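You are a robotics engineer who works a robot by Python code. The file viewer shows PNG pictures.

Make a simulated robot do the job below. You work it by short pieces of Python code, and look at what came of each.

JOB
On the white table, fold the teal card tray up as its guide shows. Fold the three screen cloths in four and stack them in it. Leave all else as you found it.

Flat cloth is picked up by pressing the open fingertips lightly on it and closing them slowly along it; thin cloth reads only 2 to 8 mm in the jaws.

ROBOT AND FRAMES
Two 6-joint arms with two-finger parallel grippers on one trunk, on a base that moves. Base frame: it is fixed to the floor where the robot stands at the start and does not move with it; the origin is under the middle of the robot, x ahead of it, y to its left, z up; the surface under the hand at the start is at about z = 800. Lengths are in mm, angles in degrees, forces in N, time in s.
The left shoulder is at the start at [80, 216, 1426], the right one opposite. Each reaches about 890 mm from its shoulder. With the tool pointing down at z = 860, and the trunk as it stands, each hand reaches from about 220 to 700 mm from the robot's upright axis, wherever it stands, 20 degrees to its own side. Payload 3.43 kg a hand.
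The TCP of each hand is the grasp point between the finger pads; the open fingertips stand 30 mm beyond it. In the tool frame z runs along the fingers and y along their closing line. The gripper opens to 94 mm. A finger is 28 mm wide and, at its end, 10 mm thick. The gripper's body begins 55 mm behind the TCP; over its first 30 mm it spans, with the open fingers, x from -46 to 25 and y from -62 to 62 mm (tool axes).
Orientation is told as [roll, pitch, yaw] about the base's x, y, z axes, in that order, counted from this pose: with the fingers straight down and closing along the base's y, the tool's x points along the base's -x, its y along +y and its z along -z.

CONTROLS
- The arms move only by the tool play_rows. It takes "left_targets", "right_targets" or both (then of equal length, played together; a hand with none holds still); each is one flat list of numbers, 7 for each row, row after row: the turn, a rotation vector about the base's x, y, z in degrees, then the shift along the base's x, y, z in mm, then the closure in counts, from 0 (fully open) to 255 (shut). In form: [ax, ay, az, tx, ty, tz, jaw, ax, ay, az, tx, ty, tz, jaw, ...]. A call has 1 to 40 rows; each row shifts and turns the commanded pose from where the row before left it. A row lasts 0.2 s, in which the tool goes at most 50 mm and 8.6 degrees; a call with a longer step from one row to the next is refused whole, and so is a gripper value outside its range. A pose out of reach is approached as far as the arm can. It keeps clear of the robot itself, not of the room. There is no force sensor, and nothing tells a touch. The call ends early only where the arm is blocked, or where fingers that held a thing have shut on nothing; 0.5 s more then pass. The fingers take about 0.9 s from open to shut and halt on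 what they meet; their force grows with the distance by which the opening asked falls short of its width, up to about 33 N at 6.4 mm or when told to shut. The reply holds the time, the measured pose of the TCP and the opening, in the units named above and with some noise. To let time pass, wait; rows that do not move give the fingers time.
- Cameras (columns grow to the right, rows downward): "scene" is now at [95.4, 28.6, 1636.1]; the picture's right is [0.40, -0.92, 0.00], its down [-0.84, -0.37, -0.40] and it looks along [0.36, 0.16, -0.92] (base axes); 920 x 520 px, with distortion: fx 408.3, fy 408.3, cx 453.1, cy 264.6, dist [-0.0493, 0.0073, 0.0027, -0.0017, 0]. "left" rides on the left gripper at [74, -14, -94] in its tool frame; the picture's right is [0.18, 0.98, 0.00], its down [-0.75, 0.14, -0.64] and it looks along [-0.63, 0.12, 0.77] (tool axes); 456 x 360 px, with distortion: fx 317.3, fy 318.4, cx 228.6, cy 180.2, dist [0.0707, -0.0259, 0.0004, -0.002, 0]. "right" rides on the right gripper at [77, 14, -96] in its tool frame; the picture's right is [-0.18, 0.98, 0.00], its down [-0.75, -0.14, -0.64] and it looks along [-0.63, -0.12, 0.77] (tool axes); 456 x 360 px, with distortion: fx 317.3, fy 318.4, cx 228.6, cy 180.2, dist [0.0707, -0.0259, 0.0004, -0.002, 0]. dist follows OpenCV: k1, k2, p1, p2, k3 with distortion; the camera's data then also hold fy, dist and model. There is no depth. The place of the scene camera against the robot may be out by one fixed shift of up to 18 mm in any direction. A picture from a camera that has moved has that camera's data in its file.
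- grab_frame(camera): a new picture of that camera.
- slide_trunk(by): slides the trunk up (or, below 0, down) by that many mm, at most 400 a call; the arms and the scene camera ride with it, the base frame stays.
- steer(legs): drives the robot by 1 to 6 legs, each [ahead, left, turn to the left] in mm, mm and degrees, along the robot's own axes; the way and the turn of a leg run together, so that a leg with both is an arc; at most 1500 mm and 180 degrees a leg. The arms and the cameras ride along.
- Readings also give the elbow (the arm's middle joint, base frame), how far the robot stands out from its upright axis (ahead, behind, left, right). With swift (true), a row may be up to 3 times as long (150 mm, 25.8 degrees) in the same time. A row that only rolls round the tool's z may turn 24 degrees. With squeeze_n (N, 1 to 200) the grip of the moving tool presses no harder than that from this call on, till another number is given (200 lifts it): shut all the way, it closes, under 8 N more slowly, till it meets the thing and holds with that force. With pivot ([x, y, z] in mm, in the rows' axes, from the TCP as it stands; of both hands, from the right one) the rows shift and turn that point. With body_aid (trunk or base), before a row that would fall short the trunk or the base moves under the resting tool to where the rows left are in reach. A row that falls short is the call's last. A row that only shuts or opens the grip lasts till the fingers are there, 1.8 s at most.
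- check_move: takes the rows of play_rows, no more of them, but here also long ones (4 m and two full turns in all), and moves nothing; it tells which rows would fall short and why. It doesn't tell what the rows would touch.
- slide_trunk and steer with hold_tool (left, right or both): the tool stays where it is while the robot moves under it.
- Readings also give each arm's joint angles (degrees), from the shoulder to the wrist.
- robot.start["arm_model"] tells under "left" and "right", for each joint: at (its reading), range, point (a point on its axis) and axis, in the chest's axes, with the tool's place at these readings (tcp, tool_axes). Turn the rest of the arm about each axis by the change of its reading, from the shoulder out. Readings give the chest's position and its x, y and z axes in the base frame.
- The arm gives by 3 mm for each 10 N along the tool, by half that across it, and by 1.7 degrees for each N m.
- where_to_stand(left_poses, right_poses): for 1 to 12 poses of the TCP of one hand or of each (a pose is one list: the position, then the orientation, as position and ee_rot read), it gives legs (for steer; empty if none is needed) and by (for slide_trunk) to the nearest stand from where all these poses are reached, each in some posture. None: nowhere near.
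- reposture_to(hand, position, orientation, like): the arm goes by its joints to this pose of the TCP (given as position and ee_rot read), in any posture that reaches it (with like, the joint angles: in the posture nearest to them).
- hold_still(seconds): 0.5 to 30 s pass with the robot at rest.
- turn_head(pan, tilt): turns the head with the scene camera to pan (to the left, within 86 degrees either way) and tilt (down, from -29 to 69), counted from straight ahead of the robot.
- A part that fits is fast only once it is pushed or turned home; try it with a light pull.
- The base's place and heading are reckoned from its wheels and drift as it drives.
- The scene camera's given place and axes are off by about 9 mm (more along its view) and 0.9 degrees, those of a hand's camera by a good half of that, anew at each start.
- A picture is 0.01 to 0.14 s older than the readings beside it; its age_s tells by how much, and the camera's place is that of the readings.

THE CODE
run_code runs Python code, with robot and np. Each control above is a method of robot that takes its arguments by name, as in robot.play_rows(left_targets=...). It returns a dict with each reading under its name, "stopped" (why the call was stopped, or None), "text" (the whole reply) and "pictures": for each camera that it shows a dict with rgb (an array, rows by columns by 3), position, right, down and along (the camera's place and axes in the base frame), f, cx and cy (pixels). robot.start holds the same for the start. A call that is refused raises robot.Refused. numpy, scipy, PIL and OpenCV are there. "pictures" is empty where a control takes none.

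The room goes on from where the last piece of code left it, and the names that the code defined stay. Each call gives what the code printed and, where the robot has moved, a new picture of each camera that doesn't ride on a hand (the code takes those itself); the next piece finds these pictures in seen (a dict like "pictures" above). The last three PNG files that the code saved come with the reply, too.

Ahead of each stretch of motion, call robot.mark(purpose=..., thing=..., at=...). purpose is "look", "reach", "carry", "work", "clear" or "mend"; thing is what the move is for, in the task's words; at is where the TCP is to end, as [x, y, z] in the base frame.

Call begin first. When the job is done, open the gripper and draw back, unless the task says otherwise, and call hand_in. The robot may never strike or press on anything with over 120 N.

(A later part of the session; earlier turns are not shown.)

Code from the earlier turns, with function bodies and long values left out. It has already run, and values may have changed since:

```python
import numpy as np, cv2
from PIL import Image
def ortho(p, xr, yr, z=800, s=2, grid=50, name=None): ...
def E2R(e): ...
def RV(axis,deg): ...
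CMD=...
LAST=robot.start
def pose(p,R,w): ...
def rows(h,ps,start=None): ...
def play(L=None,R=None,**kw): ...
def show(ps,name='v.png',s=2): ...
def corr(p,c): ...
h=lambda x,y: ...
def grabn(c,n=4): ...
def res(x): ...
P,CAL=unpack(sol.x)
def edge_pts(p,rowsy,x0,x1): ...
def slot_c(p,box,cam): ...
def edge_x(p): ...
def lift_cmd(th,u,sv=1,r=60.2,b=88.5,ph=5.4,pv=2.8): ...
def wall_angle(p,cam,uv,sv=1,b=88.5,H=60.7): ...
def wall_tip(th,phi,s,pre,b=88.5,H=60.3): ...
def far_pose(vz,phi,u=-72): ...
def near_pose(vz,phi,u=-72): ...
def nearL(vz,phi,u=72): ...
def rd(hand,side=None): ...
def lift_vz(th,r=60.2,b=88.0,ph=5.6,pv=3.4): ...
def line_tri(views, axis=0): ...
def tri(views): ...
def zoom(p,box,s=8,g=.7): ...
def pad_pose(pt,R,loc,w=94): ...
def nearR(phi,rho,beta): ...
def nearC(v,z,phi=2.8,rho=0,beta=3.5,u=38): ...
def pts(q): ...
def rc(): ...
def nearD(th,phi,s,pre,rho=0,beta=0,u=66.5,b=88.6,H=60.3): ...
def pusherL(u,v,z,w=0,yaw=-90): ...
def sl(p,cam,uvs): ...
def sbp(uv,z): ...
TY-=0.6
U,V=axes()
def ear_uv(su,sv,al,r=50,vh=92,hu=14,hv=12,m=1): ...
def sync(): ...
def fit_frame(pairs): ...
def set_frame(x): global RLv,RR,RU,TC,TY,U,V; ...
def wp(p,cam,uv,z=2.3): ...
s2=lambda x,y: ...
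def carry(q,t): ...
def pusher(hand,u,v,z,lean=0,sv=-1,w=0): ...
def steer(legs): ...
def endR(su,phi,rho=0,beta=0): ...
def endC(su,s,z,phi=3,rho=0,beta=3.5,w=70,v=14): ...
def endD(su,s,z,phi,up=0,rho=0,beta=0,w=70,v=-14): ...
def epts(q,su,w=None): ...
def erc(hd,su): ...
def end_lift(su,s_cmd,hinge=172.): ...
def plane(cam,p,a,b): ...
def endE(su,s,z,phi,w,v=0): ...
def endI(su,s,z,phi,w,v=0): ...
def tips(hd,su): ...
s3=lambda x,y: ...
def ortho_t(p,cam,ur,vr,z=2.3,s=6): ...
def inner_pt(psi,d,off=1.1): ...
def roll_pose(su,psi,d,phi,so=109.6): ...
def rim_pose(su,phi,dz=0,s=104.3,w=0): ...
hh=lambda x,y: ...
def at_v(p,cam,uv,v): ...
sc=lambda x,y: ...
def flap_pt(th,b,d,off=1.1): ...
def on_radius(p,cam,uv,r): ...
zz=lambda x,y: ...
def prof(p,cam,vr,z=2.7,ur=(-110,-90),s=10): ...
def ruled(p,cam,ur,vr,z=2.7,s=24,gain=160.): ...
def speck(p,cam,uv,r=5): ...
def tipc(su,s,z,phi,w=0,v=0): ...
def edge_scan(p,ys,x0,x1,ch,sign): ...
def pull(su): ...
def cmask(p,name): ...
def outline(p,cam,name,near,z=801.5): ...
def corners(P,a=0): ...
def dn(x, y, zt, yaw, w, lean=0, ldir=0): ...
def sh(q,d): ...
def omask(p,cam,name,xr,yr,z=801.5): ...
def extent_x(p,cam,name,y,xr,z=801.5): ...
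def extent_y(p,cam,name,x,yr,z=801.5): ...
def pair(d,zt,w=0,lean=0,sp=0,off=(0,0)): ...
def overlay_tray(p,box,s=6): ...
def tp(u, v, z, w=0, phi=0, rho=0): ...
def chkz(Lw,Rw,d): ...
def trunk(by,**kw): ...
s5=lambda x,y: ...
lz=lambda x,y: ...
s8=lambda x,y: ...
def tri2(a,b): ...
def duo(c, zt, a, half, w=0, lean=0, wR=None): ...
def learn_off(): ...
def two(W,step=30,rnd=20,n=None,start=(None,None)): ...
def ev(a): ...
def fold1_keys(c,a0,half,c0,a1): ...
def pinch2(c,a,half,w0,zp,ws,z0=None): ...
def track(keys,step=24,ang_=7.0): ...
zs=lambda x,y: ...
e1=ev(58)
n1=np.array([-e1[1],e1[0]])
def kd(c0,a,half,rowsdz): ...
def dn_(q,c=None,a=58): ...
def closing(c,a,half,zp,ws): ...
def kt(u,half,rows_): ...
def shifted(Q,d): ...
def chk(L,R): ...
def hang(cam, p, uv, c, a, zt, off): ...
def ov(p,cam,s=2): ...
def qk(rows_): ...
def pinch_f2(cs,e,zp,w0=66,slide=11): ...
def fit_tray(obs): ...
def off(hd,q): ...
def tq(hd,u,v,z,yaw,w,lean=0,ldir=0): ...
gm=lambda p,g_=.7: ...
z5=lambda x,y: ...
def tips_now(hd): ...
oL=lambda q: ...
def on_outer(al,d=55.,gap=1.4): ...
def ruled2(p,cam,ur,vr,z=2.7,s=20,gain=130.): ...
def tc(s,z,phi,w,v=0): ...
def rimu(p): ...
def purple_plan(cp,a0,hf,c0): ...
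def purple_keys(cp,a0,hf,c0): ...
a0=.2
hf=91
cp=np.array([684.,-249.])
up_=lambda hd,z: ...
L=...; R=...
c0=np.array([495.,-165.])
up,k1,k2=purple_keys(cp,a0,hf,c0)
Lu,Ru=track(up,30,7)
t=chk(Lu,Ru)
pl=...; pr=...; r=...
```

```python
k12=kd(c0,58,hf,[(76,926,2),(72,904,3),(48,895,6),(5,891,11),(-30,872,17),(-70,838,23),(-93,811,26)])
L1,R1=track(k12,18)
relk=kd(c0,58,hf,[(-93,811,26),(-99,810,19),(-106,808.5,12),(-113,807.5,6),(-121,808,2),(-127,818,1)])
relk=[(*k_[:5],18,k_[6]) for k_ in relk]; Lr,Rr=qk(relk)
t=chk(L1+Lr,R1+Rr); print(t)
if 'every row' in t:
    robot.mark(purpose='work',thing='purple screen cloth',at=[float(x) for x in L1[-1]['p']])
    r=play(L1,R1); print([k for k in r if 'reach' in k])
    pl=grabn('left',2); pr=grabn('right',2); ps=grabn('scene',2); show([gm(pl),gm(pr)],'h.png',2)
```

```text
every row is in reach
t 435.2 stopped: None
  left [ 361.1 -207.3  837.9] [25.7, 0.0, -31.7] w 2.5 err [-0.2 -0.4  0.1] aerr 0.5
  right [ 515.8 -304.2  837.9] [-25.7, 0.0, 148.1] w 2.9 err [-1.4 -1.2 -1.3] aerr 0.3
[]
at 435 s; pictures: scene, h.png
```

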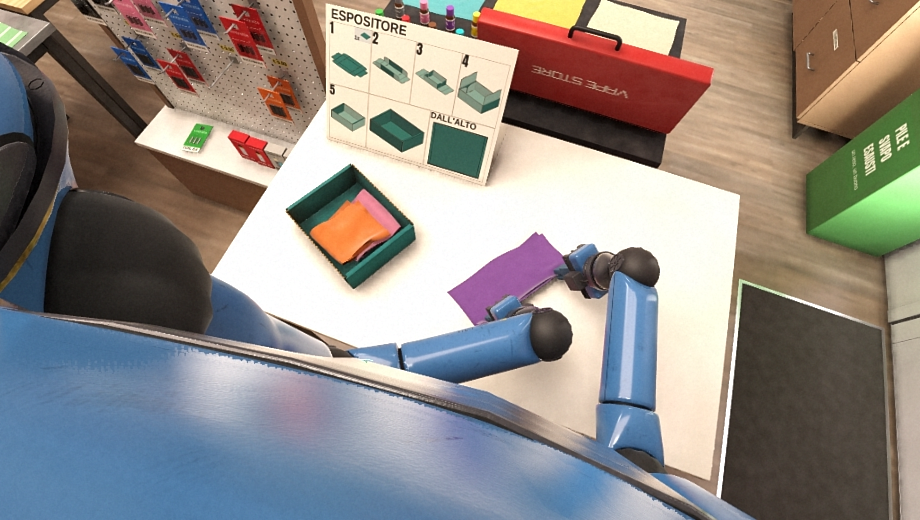

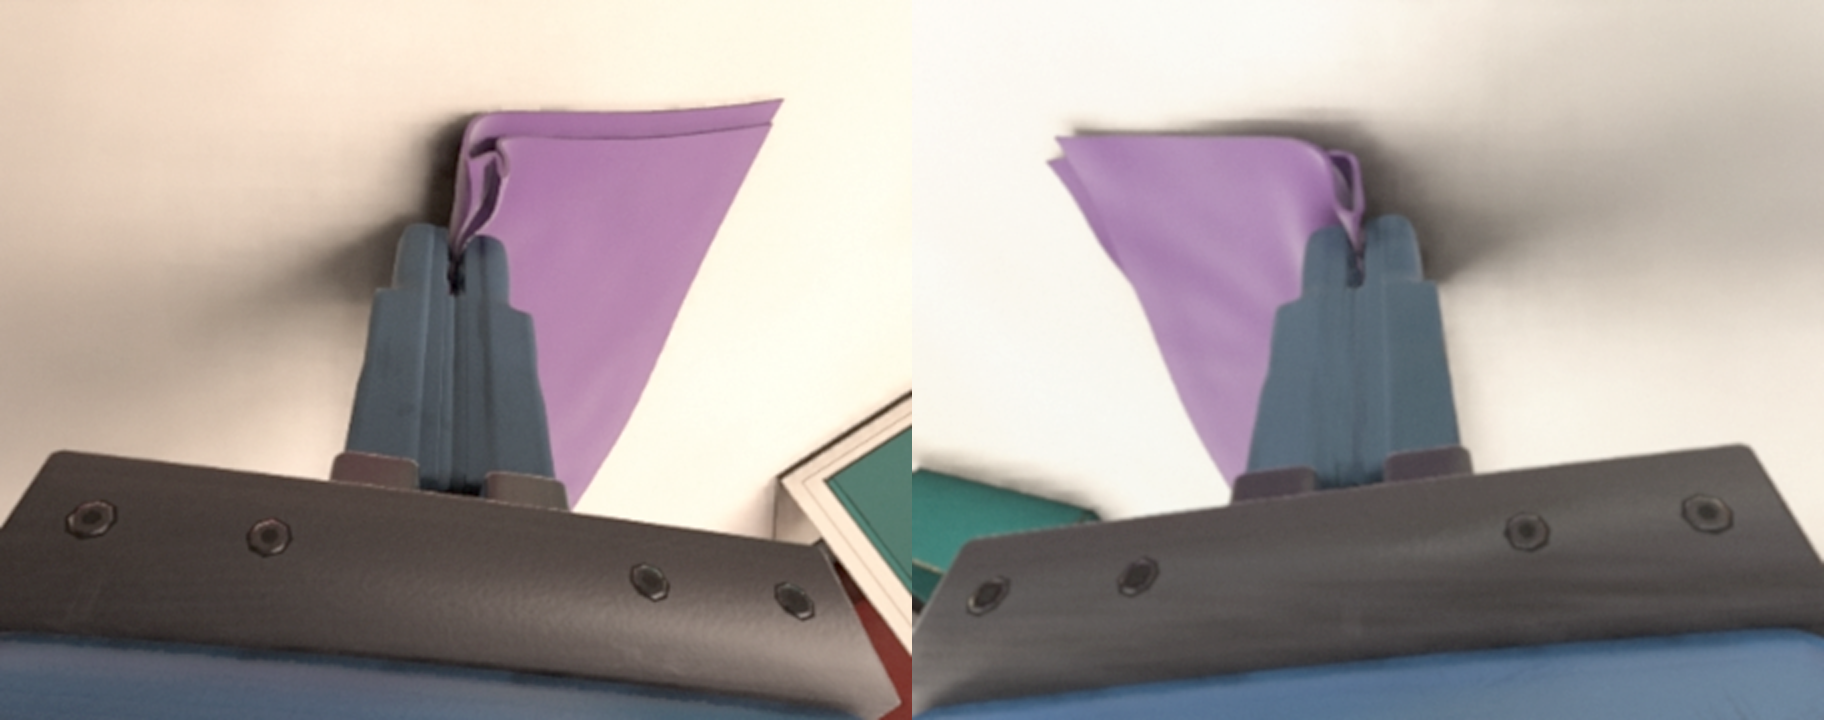

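```python
cs=c0-50*e1+2*n1
kk=[(*(c0-127*e1),818,58,hf,18,1),(*(c0-124*e1),842,56,hf,22,1),(*(c0-104*e1),858,42,82,34,1),(*(c0-68*e1),860,5,66,54,0),(*cs,850,-32,57,66,0)]
L3,R3=track(kk,30,8); t=chk(Lr+L3,Rr+R3); print(t)
if 'every row' in t:
    robot.mark(purpose='clear',thing='purple screen cloth',at=[float(x) for x in L3[1]['p']])
    r=play(Lr+L3[:2],Rr+R3[:2])
    robot.mark(purpose='reach',thing='purple screen cloth',at=[float(x) for x in L3[-1]['p']])
    r=play(L3[2:],R3[2:]); print([k for k in r if 'reach' in k])
    pl=grabn('left',3); pr=grabn('right',3); ps=grabn('scene',2); show([gm(pl),gm(pr)],'h.png',2)
    o1=ortho(corr(pl,CAL['left']),(310,620),(-360,-50),802.5,2.8,50); o2=ortho(corr(pr,CAL['right']),(310,620),(-360,-50),802.5,2.8,50)
    Image.fromarray(np.hstack([o1,o2])).save('o.png')
```

```text
every row is in reach
t 437.9 stopped: None
  left [ 363.1 -210.1  881.4] [0.7, -0.1, -38.5] w 26.6 err [-0.2 -0.5  0.2] aerr 0.4
  right [ 501.3 -320.5  881.1] [-0.8, -0.1, 141.3] w 26.6 err [-1.7 -0.9 -1.5] aerr 0.2
t 440.7 stopped: None
  left [ 496.8 -158.2  879.7] [-0.1, 0.1, -121.5] w 65.5 err [ 0.1 -0.1 -0.1] aerr 0.6
  right [ 436.9 -255.   879.4] [0.2, -0.2, 57.9] w 65.9 err [-1.  -0.5 -1.8] aerr 0.3
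[]
at 441 s; pictures: scene, h.png, o.png
```

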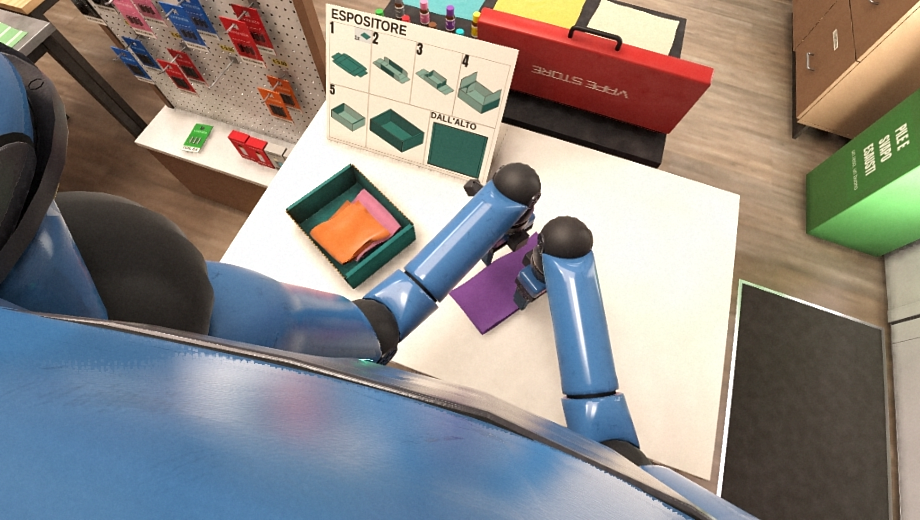

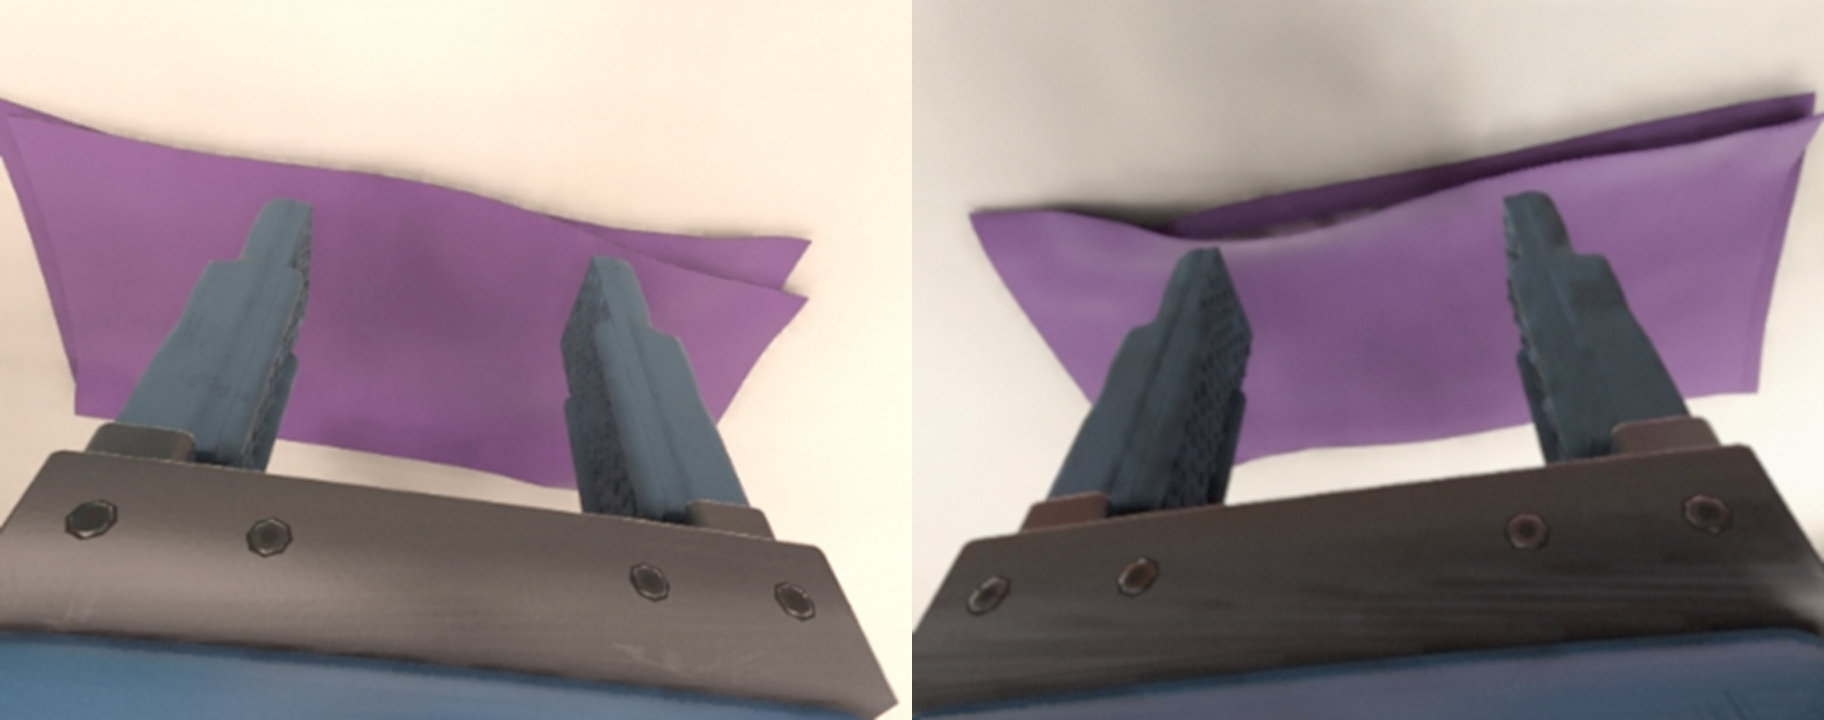

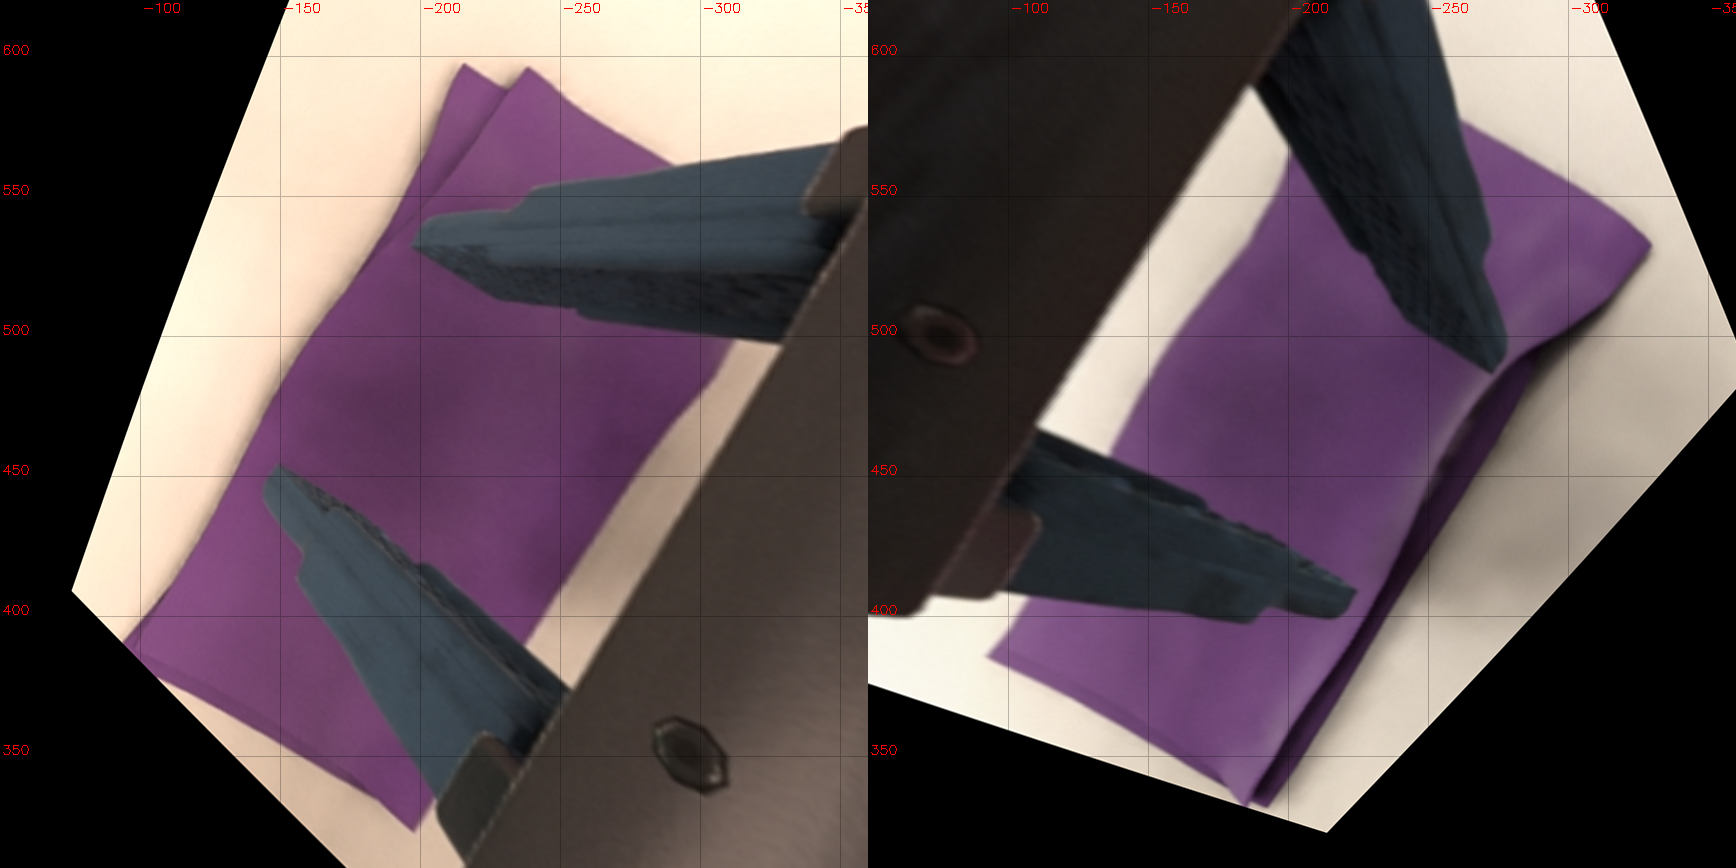

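```python
P=tri([('left',pl,h(76,413)),('right',pr,hh(1826,114))]); print('crestNL',dn_(P),P[2].round(1))
for nm,(cam,p,uv,z) in dict(topNL=('left',pl,h(8,116),2.5),botNL=('right',pr,hh(1758,392),1.5),botFR=('left',pl,h(811,240),1.5),topFR=('left',pl,h(808,298),3),o1=('left',pl,h(300,166),2),o2=('left',pl,h(400,178),2),o3=('left',pl,h(500,202),2),o4=('left',pl,h(600,225),2),
   foldFR=('right',pr,hh(970,214),4),b0=('right',pr,hh(1190,217),3),b1=('right',pr,hh(1280,195),3),b2=('right',pr,hh(1370,177),3),b3=('right',pr,hh(1470,158),3),b4=('right',pr,hh(1600,130),3),b5=('right',pr,hh(1814,93),3)).items():
    print(nm,dn_(wp(p,cam,uv,z)))
for z in (10,15,20,25):
    print(z,'crest L',[dn_(wp(pl,'left',h(*q),z)) for q in ((300,441),(400,456),(480,470),(560,487))],' R',[dn_(wp(pr,'right',hh(*q),z)) for q in ((1480,177),(1400,203),(1330,228),(1260,238))])
```

```text
crestNL [-107.5  122.6] 811.7
topNL [  0.5 125.5]
botNL [  4.6 132.4]
botFR [  11.3 -114.2]
topFR [  -8.2 -124.3]
o1 [ 3.4 46.7]
o2 [ 6.  17.2]
o3 [  4.7 -14.1]
o4 [  3.5 -47. ]
foldFR [-120.3 -117.7]
b0 [-107.5  -54.3]
b1 [-109.5  -25.1]
b2 [-110.1    2.6]
b3 [-110.2   32.2]
b4 [-111.1   68.6]
b5 [-109.8  123.6]
10 crest L [array([-108.1,   40.5]), array([-1.088e+02,  1.000e-01]), array([-110.4,  -33.9]), array([-113.8,  -69.8])]  R [array([-107.3,   34. ]), array([-103.8,   10.4]), array([-99.7, -11.7]), array([-100.3,  -33.4])]
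15 crest L [array([-102.4,   39.8]), array([-103.1,    0.6]), array([-104.7,  -32.5]), array([-108. ,  -67.3])]  R [array([-109.7,   33.5]), array([-106.3,   10.5]), array([-102.3,  -10.8]), array([-102.9,  -31.9])]
20 crest L [array([-96.7,  39. ]), array([-97.4,   1. ]), array([-98.9, -31.1]), array([-102.2,  -64.9])]  R [array([-112.1,   33. ]), array([-108.8,   10.7]), array([-104.9,  -10. ]), array([-105.5,  -30.4])]
25 crest L [array([-91.1,  38.3]), array([-91.7,   1.4]), array([-93.2, -29.7]), array([-96.3, -62.5])]  R [array([-114.5,   32.5]), array([-111.3,   10.9]), array([-107.5,   -9.2]), array([-108.1,  -29. ])]
at 441 s; pictures: none, as the robot has not moved
```

```python
learn_off()
cs=c0-53*e1+4.5*n1
L,R=pinch_f2(cs,e1,800.0,66,8)
Lc,Rc=closing(cs,-32,49.5,800.0,[48,30,0])
t=chk(L+Lc,R+Rc); print(t)
robot.mark(purpose='reach',thing='purple screen cloth',at=[float(x) for x in L[-1]['p']])
r=play(L+Lc,R+Rc); print([k for k in r if 'reach' in k])
pl0=grabn('left',1); pr0=grabn('right',1); show([gm(pl0),gm(pr0)],'h0.png',2)
if 3.5<min(r['left_width'],r['right_width']) and max(r['left_width'],r['right_width'])<10:
    robot.mark(purpose='carry',thing='purple screen cloth',at=[float(x) for x in duo(cs,850,-32,49.5)[0]['p']])
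    L,R=track([(*cs,800,-32,49.5,0,0),(*cs,850,-32,49.5,0,0)],14)
    r=play(L,R)
    pl=grabn('left',1); pr=grabn('right',1); show([gm(pl),gm(pr)],'h.png',2)
```

```text
every row is in reach
t 446.0 stopped: None
  left [ 488.5 -166.3  832.5] [0.4, 0.2, -122.4] w 8.6 err [-0.7 -0.8  2.5] aerr 0.3
  right [ 437.1 -249.1  832.8] [-0.4, -0.2, 58.1] w 7.6 err [-0.8 -0.1  1.1] aerr 0.4
[]
t 447.4 stopped: None
  left [ 488.8 -165.6  880.5] [0.3, 0.2, -122.4] w 8.3 err [-0.4 -0.1  0.4] aerr 0.3
  right [ 436.5 -249.3  880.6] [-0.3, -0.1, 58.1] w 7.6 err [-1.4 -0.3 -1.2] aerr 0.3
at 447 s; pictures: scene, h0.png, h.png
```

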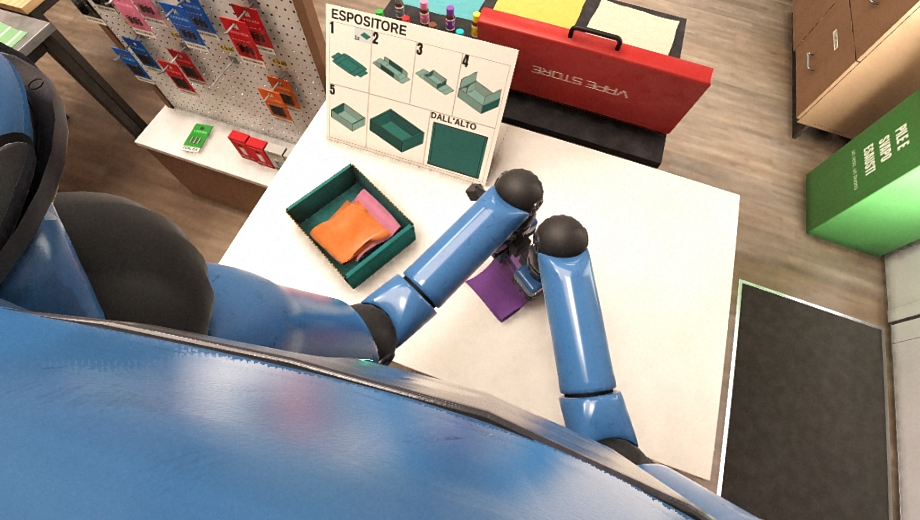

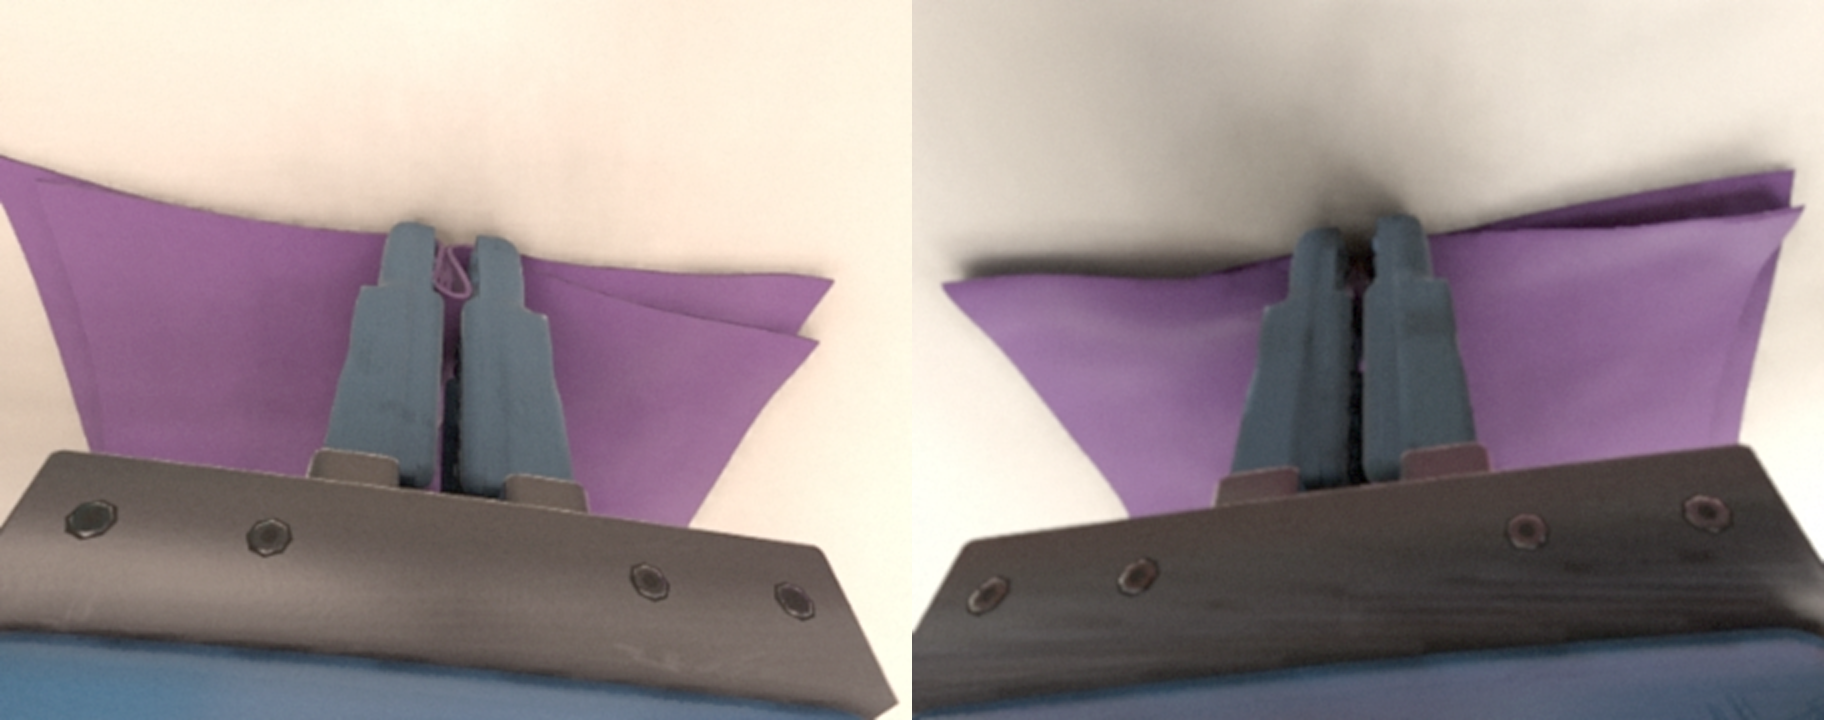

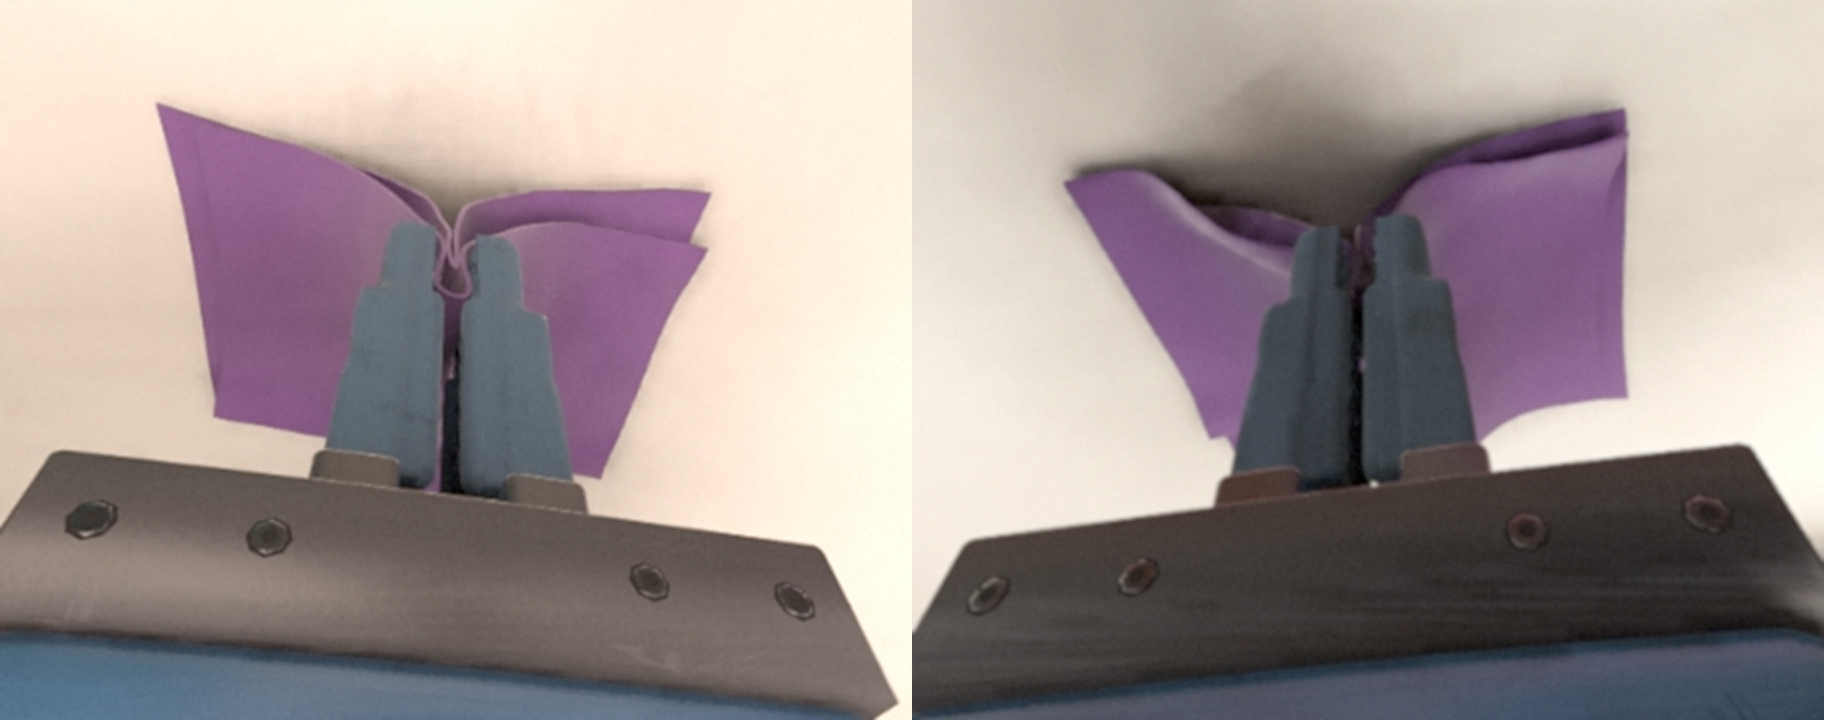

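```python
ch=np.array([484.,-100.])
up=[(*cs,850,-32,49.5,0,0),(*cs,905,-31,49.5,0,1),(*(cs*.7+.3*ch),952,-27,49.5,0,7),(*ch,985,TY,49.5,0,12)]
Lu,Ru=track(up,20); t=chk(Lu,Ru); print(t,len(Lu))
if 'every row' in t:
    robot.mark(purpose='carry',thing='purple screen cloth',at=[float(x) for x in Lu[-1]['p']+[-78,205,0]])
    r=play(Lu,Ru); print([k for k in r if 'reach' in k])
    pl=grabn('left',1); pr=grabn('right',1); show([gm(pl),gm(pr)],'h.png',2)
```

```text
every row is in reach 12
t 450.3 stopped: None
  left [ 498.   -52.4 1015. ] [12.1, -0.1, -114.1] w 8.3 err [-0.  -0.4  0.6] aerr 0.2
  right [ 458.5 -142.7 1014.7] [-11.8, 0.0, 66.6] w 7.2 err [-1.  -0.4 -1.4] aerr 0.4
[]
at 451 s; pictures: scene, h.png
```

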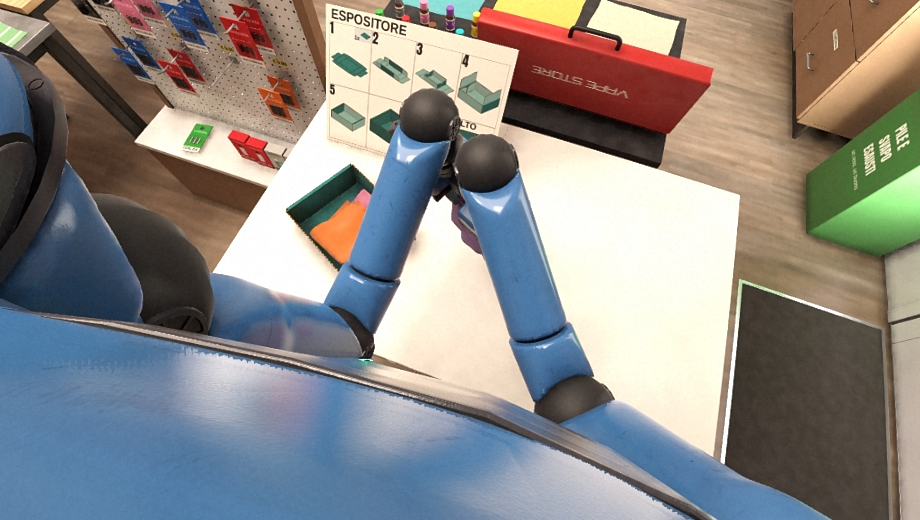

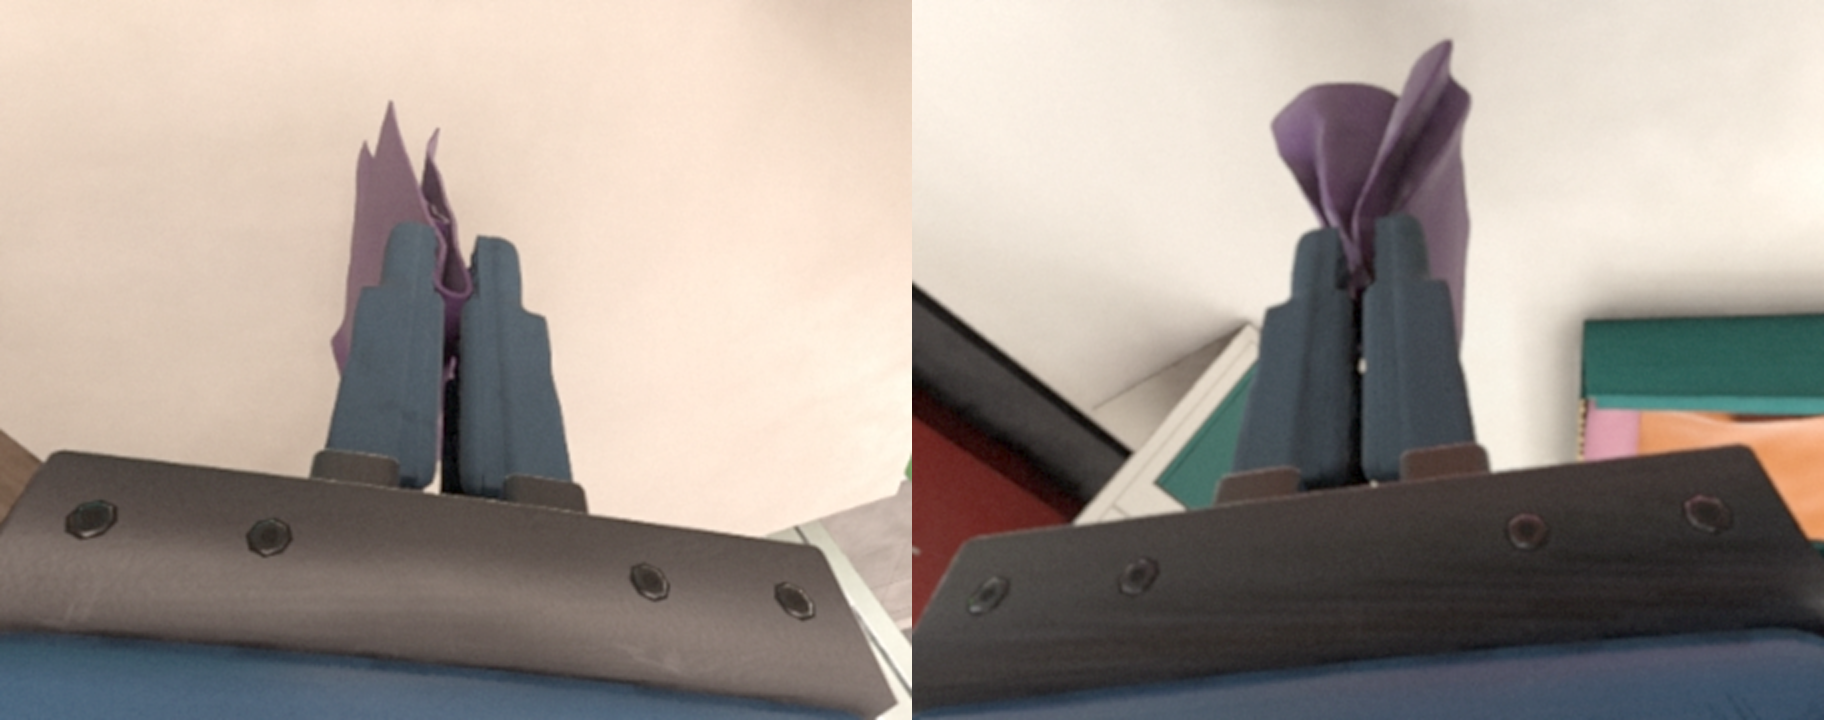

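```python
pl=grabn('left',5); pr=grabn('right',5); ps=grabn('scene',5)
Image.fromarray(np.hstack([zoom(pl,(160,40,270,200),5,.6),zoom(pr,(170,10,290,170),5,.6),zoom(ps,(430,180,510,280),8,.7)])).save('z.png')
for off_ in (30,40,50,58): print(off_,[hang('left',pl,h(*q),ch,TY,985,off_).tolist() for q in ((391,100),(365,140),(437,128),(440,215))])
for off_ in (-55,-65,-75,-85): print(off_,[hang('right',pr,hh(*q),ch,TY,985,off_).tolist() for q in ((1450,40),(1470,100),(1272,125),(1335,84))])
print(LAST['left_width'],LAST['right_width'])
```

```text
30 [[9.5, 30.0, 165.6], [-6.8, 30.0, 118.5], [26.2, 30.0, 139.1], [13.5, 30.0, 62.7]]
40 [[4.7, 40.0, 137.0], [-10.0, 40.0, 94.4], [19.8, 40.0, 113.1], [8.3, 40.0, 44.0]]
50 [[-0.0, 50.0, 108.3], [-13.1, 50.0, 70.4], [13.5, 50.0, 87.0], [3.2, 50.0, 25.4]]
58 [[-3.8, 58.0, 85.4], [-15.7, 58.0, 51.1], [8.4, 58.0, 66.2], [-0.9, 58.0, 10.5]]
-55 [[-2.1, -55.0, 162.6], [-16.8, -55.0, 91.7], [54.1, -55.0, 89.3], [39.4, -55.0, 125.9]]
-65 [[-7.3, -65.0, 125.1], [-20.1, -65.0, 63.4], [41.7, -65.0, 61.3], [28.8, -65.0, 93.1]]
-75 [[-12.5, -75.0, 87.6], [-23.4, -75.0, 35.1], [29.2, -75.0, 33.3], [18.2, -75.0, 60.4]]
-85 [[-17.8, -85.0, 50.2], [-26.7, -85.0, 6.8], [16.7, -85.0, 5.4], [7.6, -85.0, 27.7]]
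8.3 7.2
at 451 s; pictures: z.png
```

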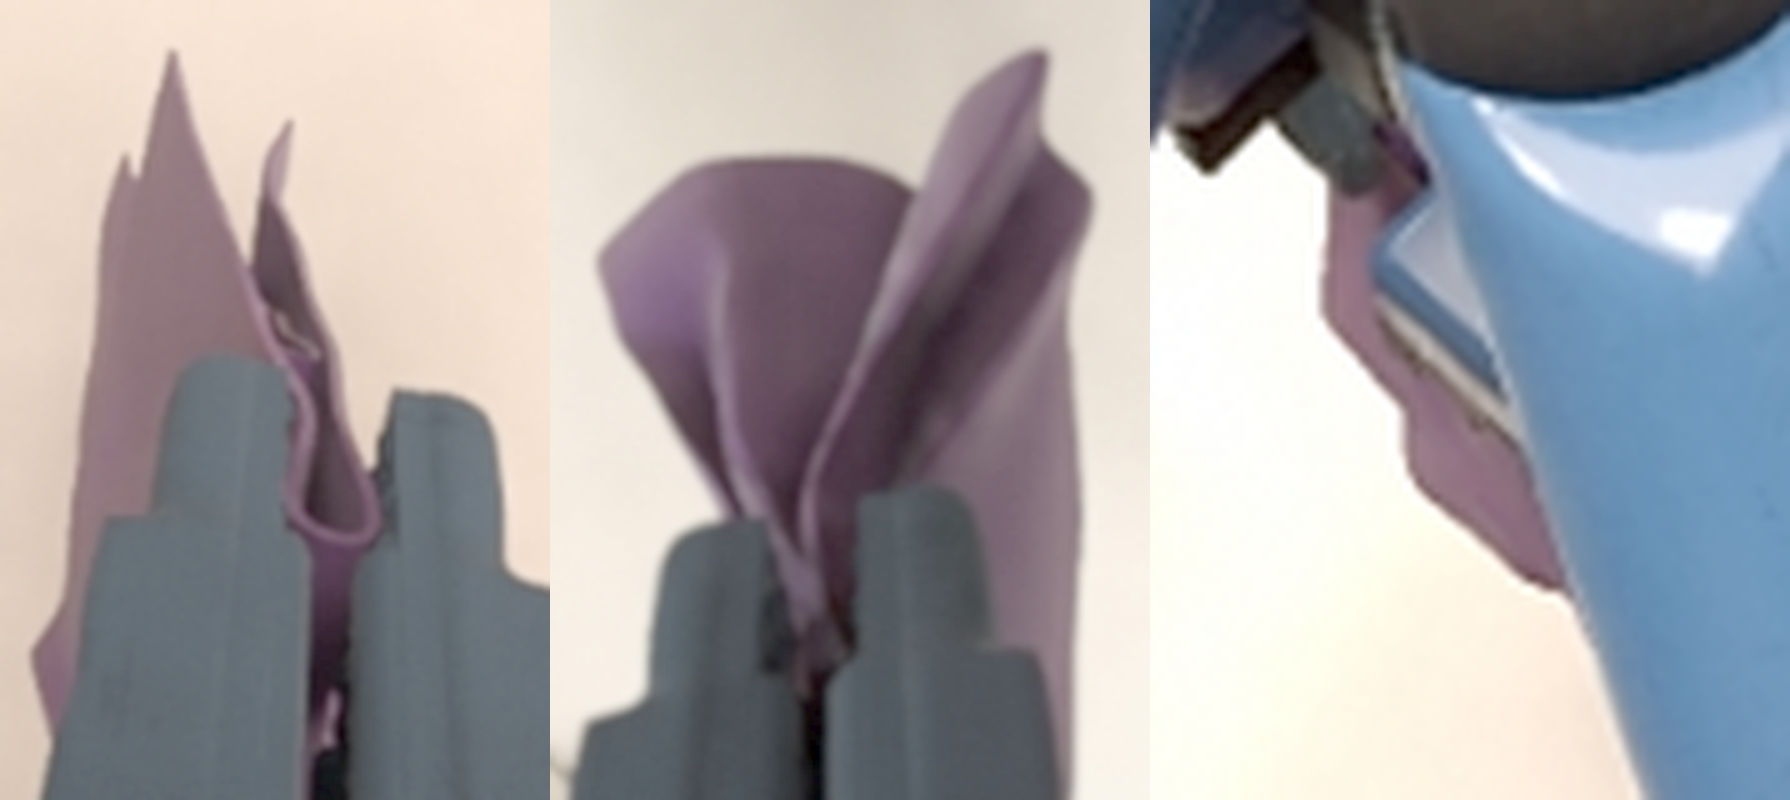

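```python
def tilted(Pr,a,tilt,lean=0,deep=0,wl=0,half=49.5,side=0):
    e=np.r_[ev(a),0]; n=np.array([-e[1],e[0],0]); Pr=np.array(Pr,float)
    c=Pr[:2]+half*n[:2]
    qs=[dn(*(c+half*n[:2]),Pr[2],a-90,wl,lean,180+a),dn(*(c-half*n[:2]),Pr[2],a+90,0,lean,180+a)]
    qs[0]=pose(qs[0]['p']+deep*qs[0]['R'][:,2]+side*e,qs[0]['R'],wl)
    Rt=RV(e,-tilt)
    return [off(hd,pose(Pr+Rt@(q['p']-Pr),Rt@q['R'],q['w'])) for q,hd in zip(qs,('left','right'))]
def tpath(keys,step=20,da=6.):
    K=np.array(keys,float); out=[]
    d=np.diff(K,axis=0); ln=np.maximum(np.linalg.norm(d[:,:3],axis=1)/step,np.linalg.norm(d[:,3:6],axis=1)/da); s=np.r_[0,np.cumsum(np.maximum(ln,.3))]
    n=int(np.ceil(s[-1]))+1; wts=np.ones(n); wts[0]=wts[-1]=.5
    for t_ in np.cumsum(wts)/wts.sum()*s[-1]:
        k=[np.interp(t_,s,K[:,j]) for j in range(K.shape[1])]; out.append(tilted(k[:3],k[3],k[4],k[5],k[6],k[7]))
    return [q[0] for q in out],[q[1] for q in out]
learn_off()
Pr0=np.r_[ch-49.5*U[:2],985]
q=tilted(Pr0,TY,48); print([np.round(x['R'][:,2],2) for x in q],[x['p'].round() for x in q],U.round(2))
for Pr,a in (((440,-290,975),TY),((470,-320,975),-10),((480,-300,975),0),((430,-240,975),TY),((480,-250,975),-5)):
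    L,R=tpath([(*Pr0,TY,0,12,0,0),(*Pr,a,48,0,0,0),(*Pr,a,48,0,14,0)])
    print(Pr,a,len(L),chk(L,R))
```

```text
[array([-0.3 , -0.68, -0.67]), array([-0.3 , -0.68, -0.67])] [array([500., -64., 931.]), array([ 474., -125., 1007.])] [0.4  0.92 0.  ]
(440, -290, 975) -23.58942131831324 10 left hand would fall short: row 9, 10 (row 9: the arm would meet the other arm; short by 5.0 mm and 1.0 degrees; the last pose is in reach with the trunk moved by 50.0 mm; with body_aid the robot looks for a place from which the rows are in reach)
right hand w
(470, -320, 975) -10 11 left hand would fall short: row 6, 7, 8, 9, 10, 11 (row 6: the arm would meet the other arm; short by 7.0 mm and 2.0 degrees; no clear posture reaches the last pose from here; it does with the base -71.0 mm ahead and -71.0 to the left; it does with the tool tu
(480, -300, 975) 0 11 left hand would fall short: row 8, 9, 10, 11 (row 8: the arm would meet the other arm; short by 19.0 mm and 5.0 degrees; no clear posture reaches the last pose from here; it does with the base 100.0 mm ahead and 0.0 to the left; it does with the tool turned by
(430, -240, 975) -23.58942131831324 10 right hand would fall short: row 2, 3, 4, 5, 6, 7, 8, 9 (row 2: joint 5 at its end (1 is at the shoulder); short by 10.0 mm and 6.0 degrees; no clear posture reaches the last pose from here; it does with the base 0.0 mm ahead and 450.0 to the left; with body_a
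(480, -250, 975) -5 11 right hand would fall short: row 2, 3, 4, 5, 6, 7, 8, 9, 10 (row 2: joint 5 at its end (1 is at the shoulder); short by 9.0 mm and 5.0 degrees; no clear posture reaches the last pose from here; it does with the base 0.0 mm ahead and 300.0 to the left; it does
at 451 s; pictures: scene
```

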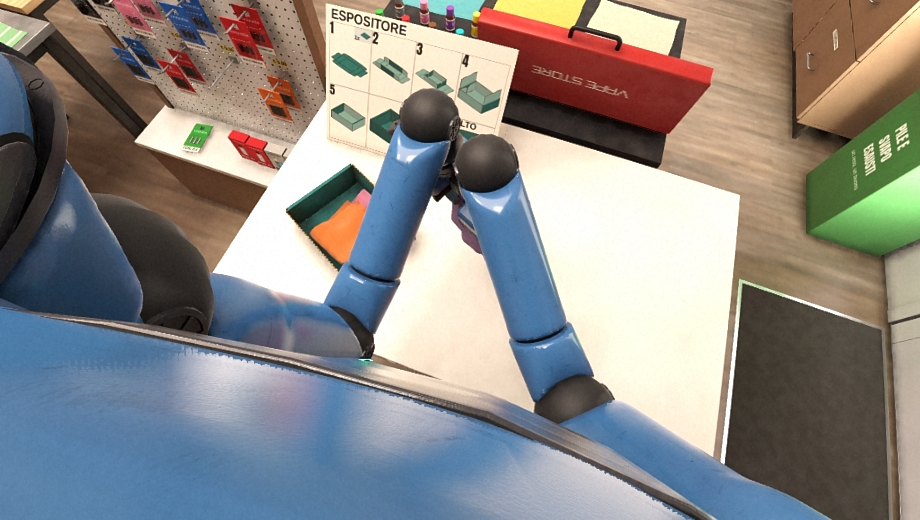

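```python
def swing(beta,deep=0,wl=0,side=0,rad=0):
    # left hand turned about the right grip, in the cloth's plane
    R0=E2R(LAST0['left_ee_rot']); p0=np.array(LAST0['left_position']); Rr_=E2R(LAST0['right_ee_rot']); Pr=np.array(LAST0['right_position'])+Rr_@[0,0,18]
    Rt=RV(V,-beta); p=p0+deep*R0[:,2]+side*V+rad*U
    return off('left',pose(Pr+Rt@(p-Pr),Rt@R0,wl))
LAST0=dict(LAST)
L=[swing(b) for b in (3.5,10.5,17.5,24.5,31.5,38.5,43,45)]
print([np.round(q['p']) for q in L[-1:]],np.round(L[-1]['R'][:,2],2))
print(robot.check_move(left_targets=rows('left',L+[swing(45,14)]+[swing(b,14) for b in (38,30,22,14,6,0)]))['text'])
```

```text
[array([492., -67., 940.])] [-0.08 -0.72 -0.69]
every row is in reach
at 451 s; pictures: scene
```

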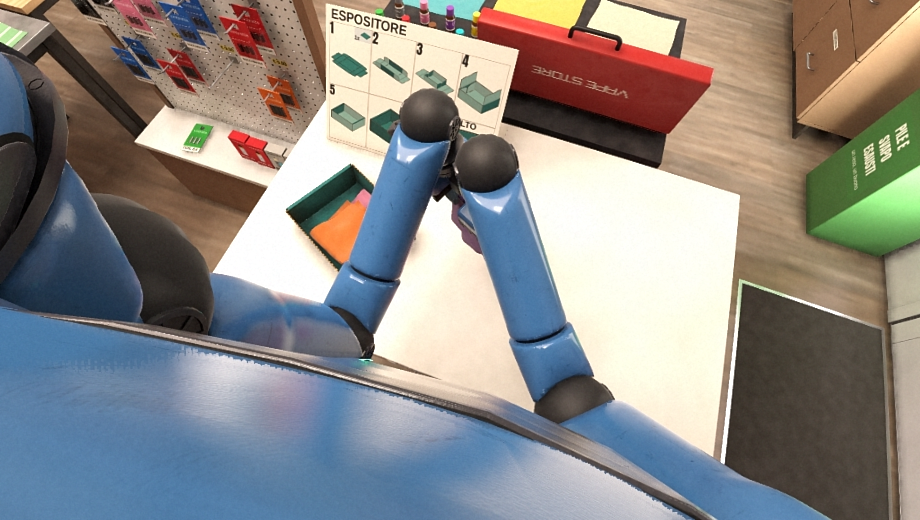

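```python
def swing(beta,deep=0,wl=0,side=0,rad=0):
    R0=E2R(LAST0['left_ee_rot']); p0=np.array(LAST0['left_position']); Pr=np.array(LAST0['right_position'])+14*U
    Rt=RV(V,-beta); p=p0+deep*R0[:,2]+side*V+rad*U
    return off('left',pose(Pr+Rt@(p-Pr),Rt@R0,wl))
L=[swing(b,rad=-2*b/40) for b in (3,9,16,23,30,36,40)]
t=robot.check_move(left_targets=rows('left',L))['text']; print(t)
if 'every row' in t:
    robot.mark(purpose='mend',thing='purple screen cloth',at=[float(x) for x in L[-1]['p']])
    r=play(L,None)
    pl=grabn('left',3); pr=grabn('right',3); ps=grabn('scene',3); show([gm(pl),gm(pr)],'h.png',2)
    Image.fromarray(np.hstack([zoom(pl,(160,40,290,200),5,.6),zoom(pr,(170,10,290,170),5,.6),zoom(ps,(420,170,520,270),8,.7)])).save('z.png')
```

```text
every row is in reach
t 452.9 stopped: None
  left [489.6 -71.1 961.9] [12.7, -40.3, -114.3] w 8.3 err [0.  0.3 0.6] aerr 0.2
  right [ 458.5 -142.8 1014.6] [-11.8, 0.0, 66.6] w 7.2 err [-1.  -0.5 -1.5] aerr 0.4
at 454 s; pictures: scene, h.png
```

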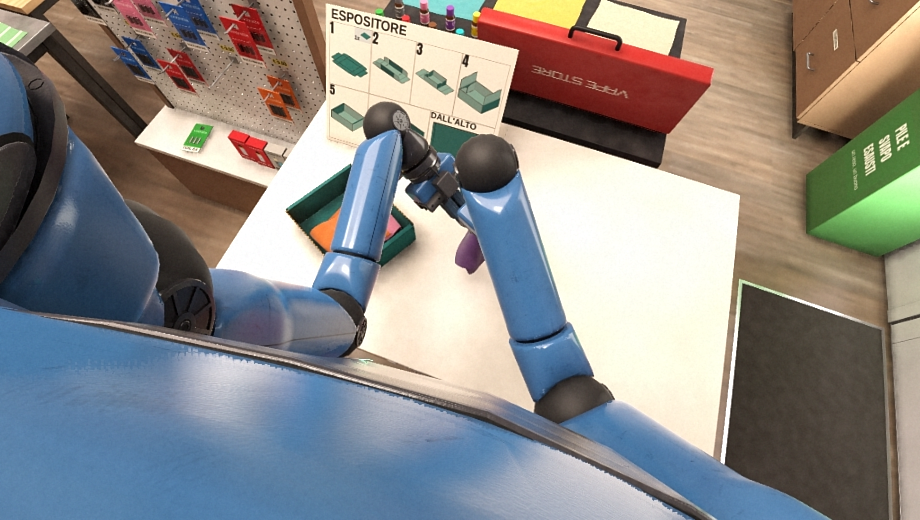

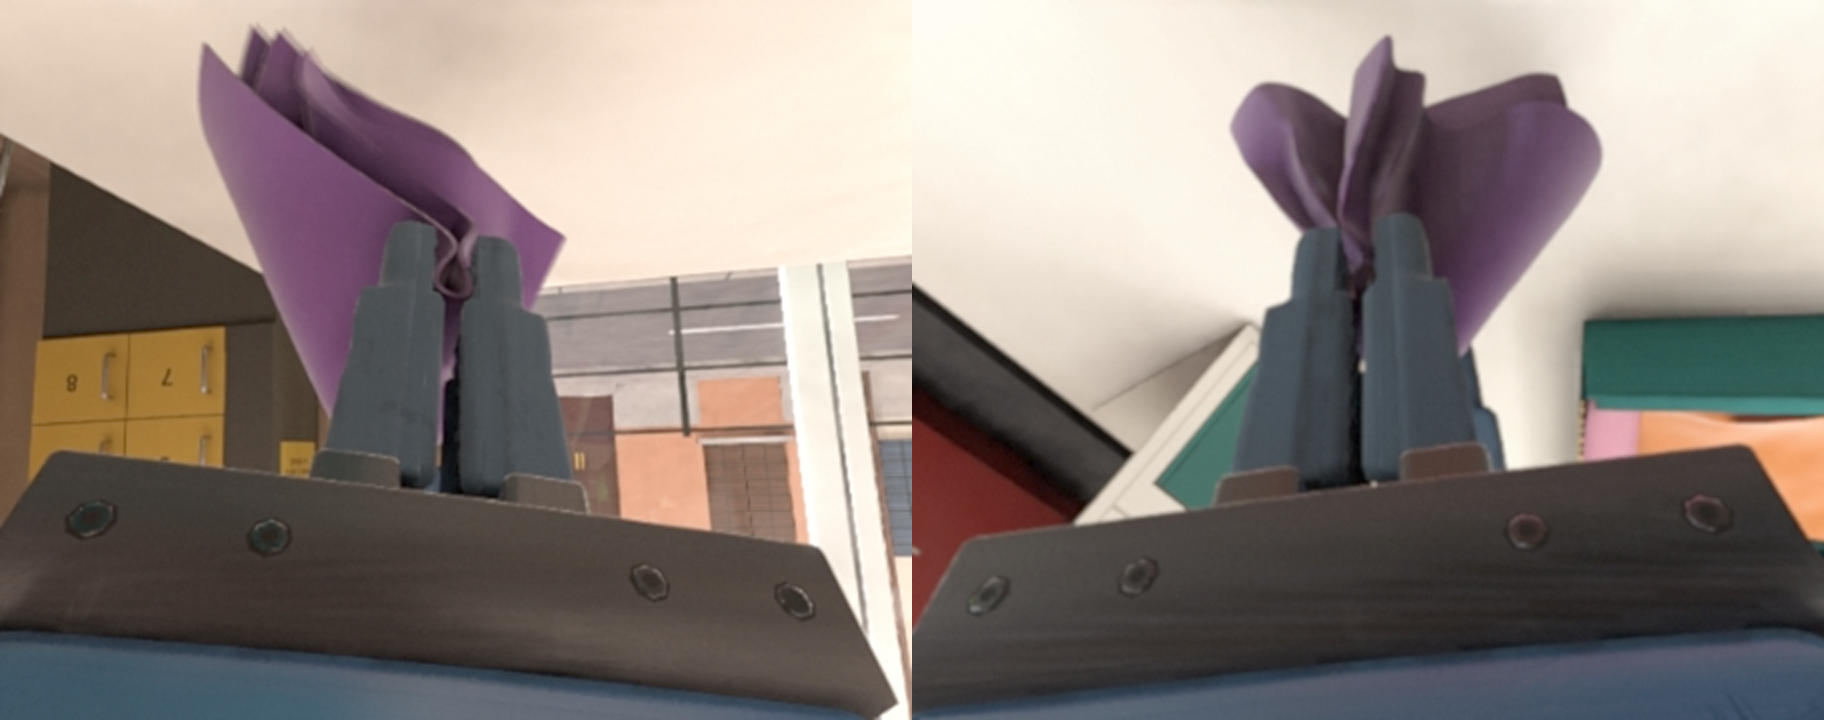

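```python
pl=grabn('left',1)
Image.fromarray(zoom(pl,(90,5,300,175),7,.55)).save('z3.png')
```

```text
at 454 s; pictures: z3.png
```

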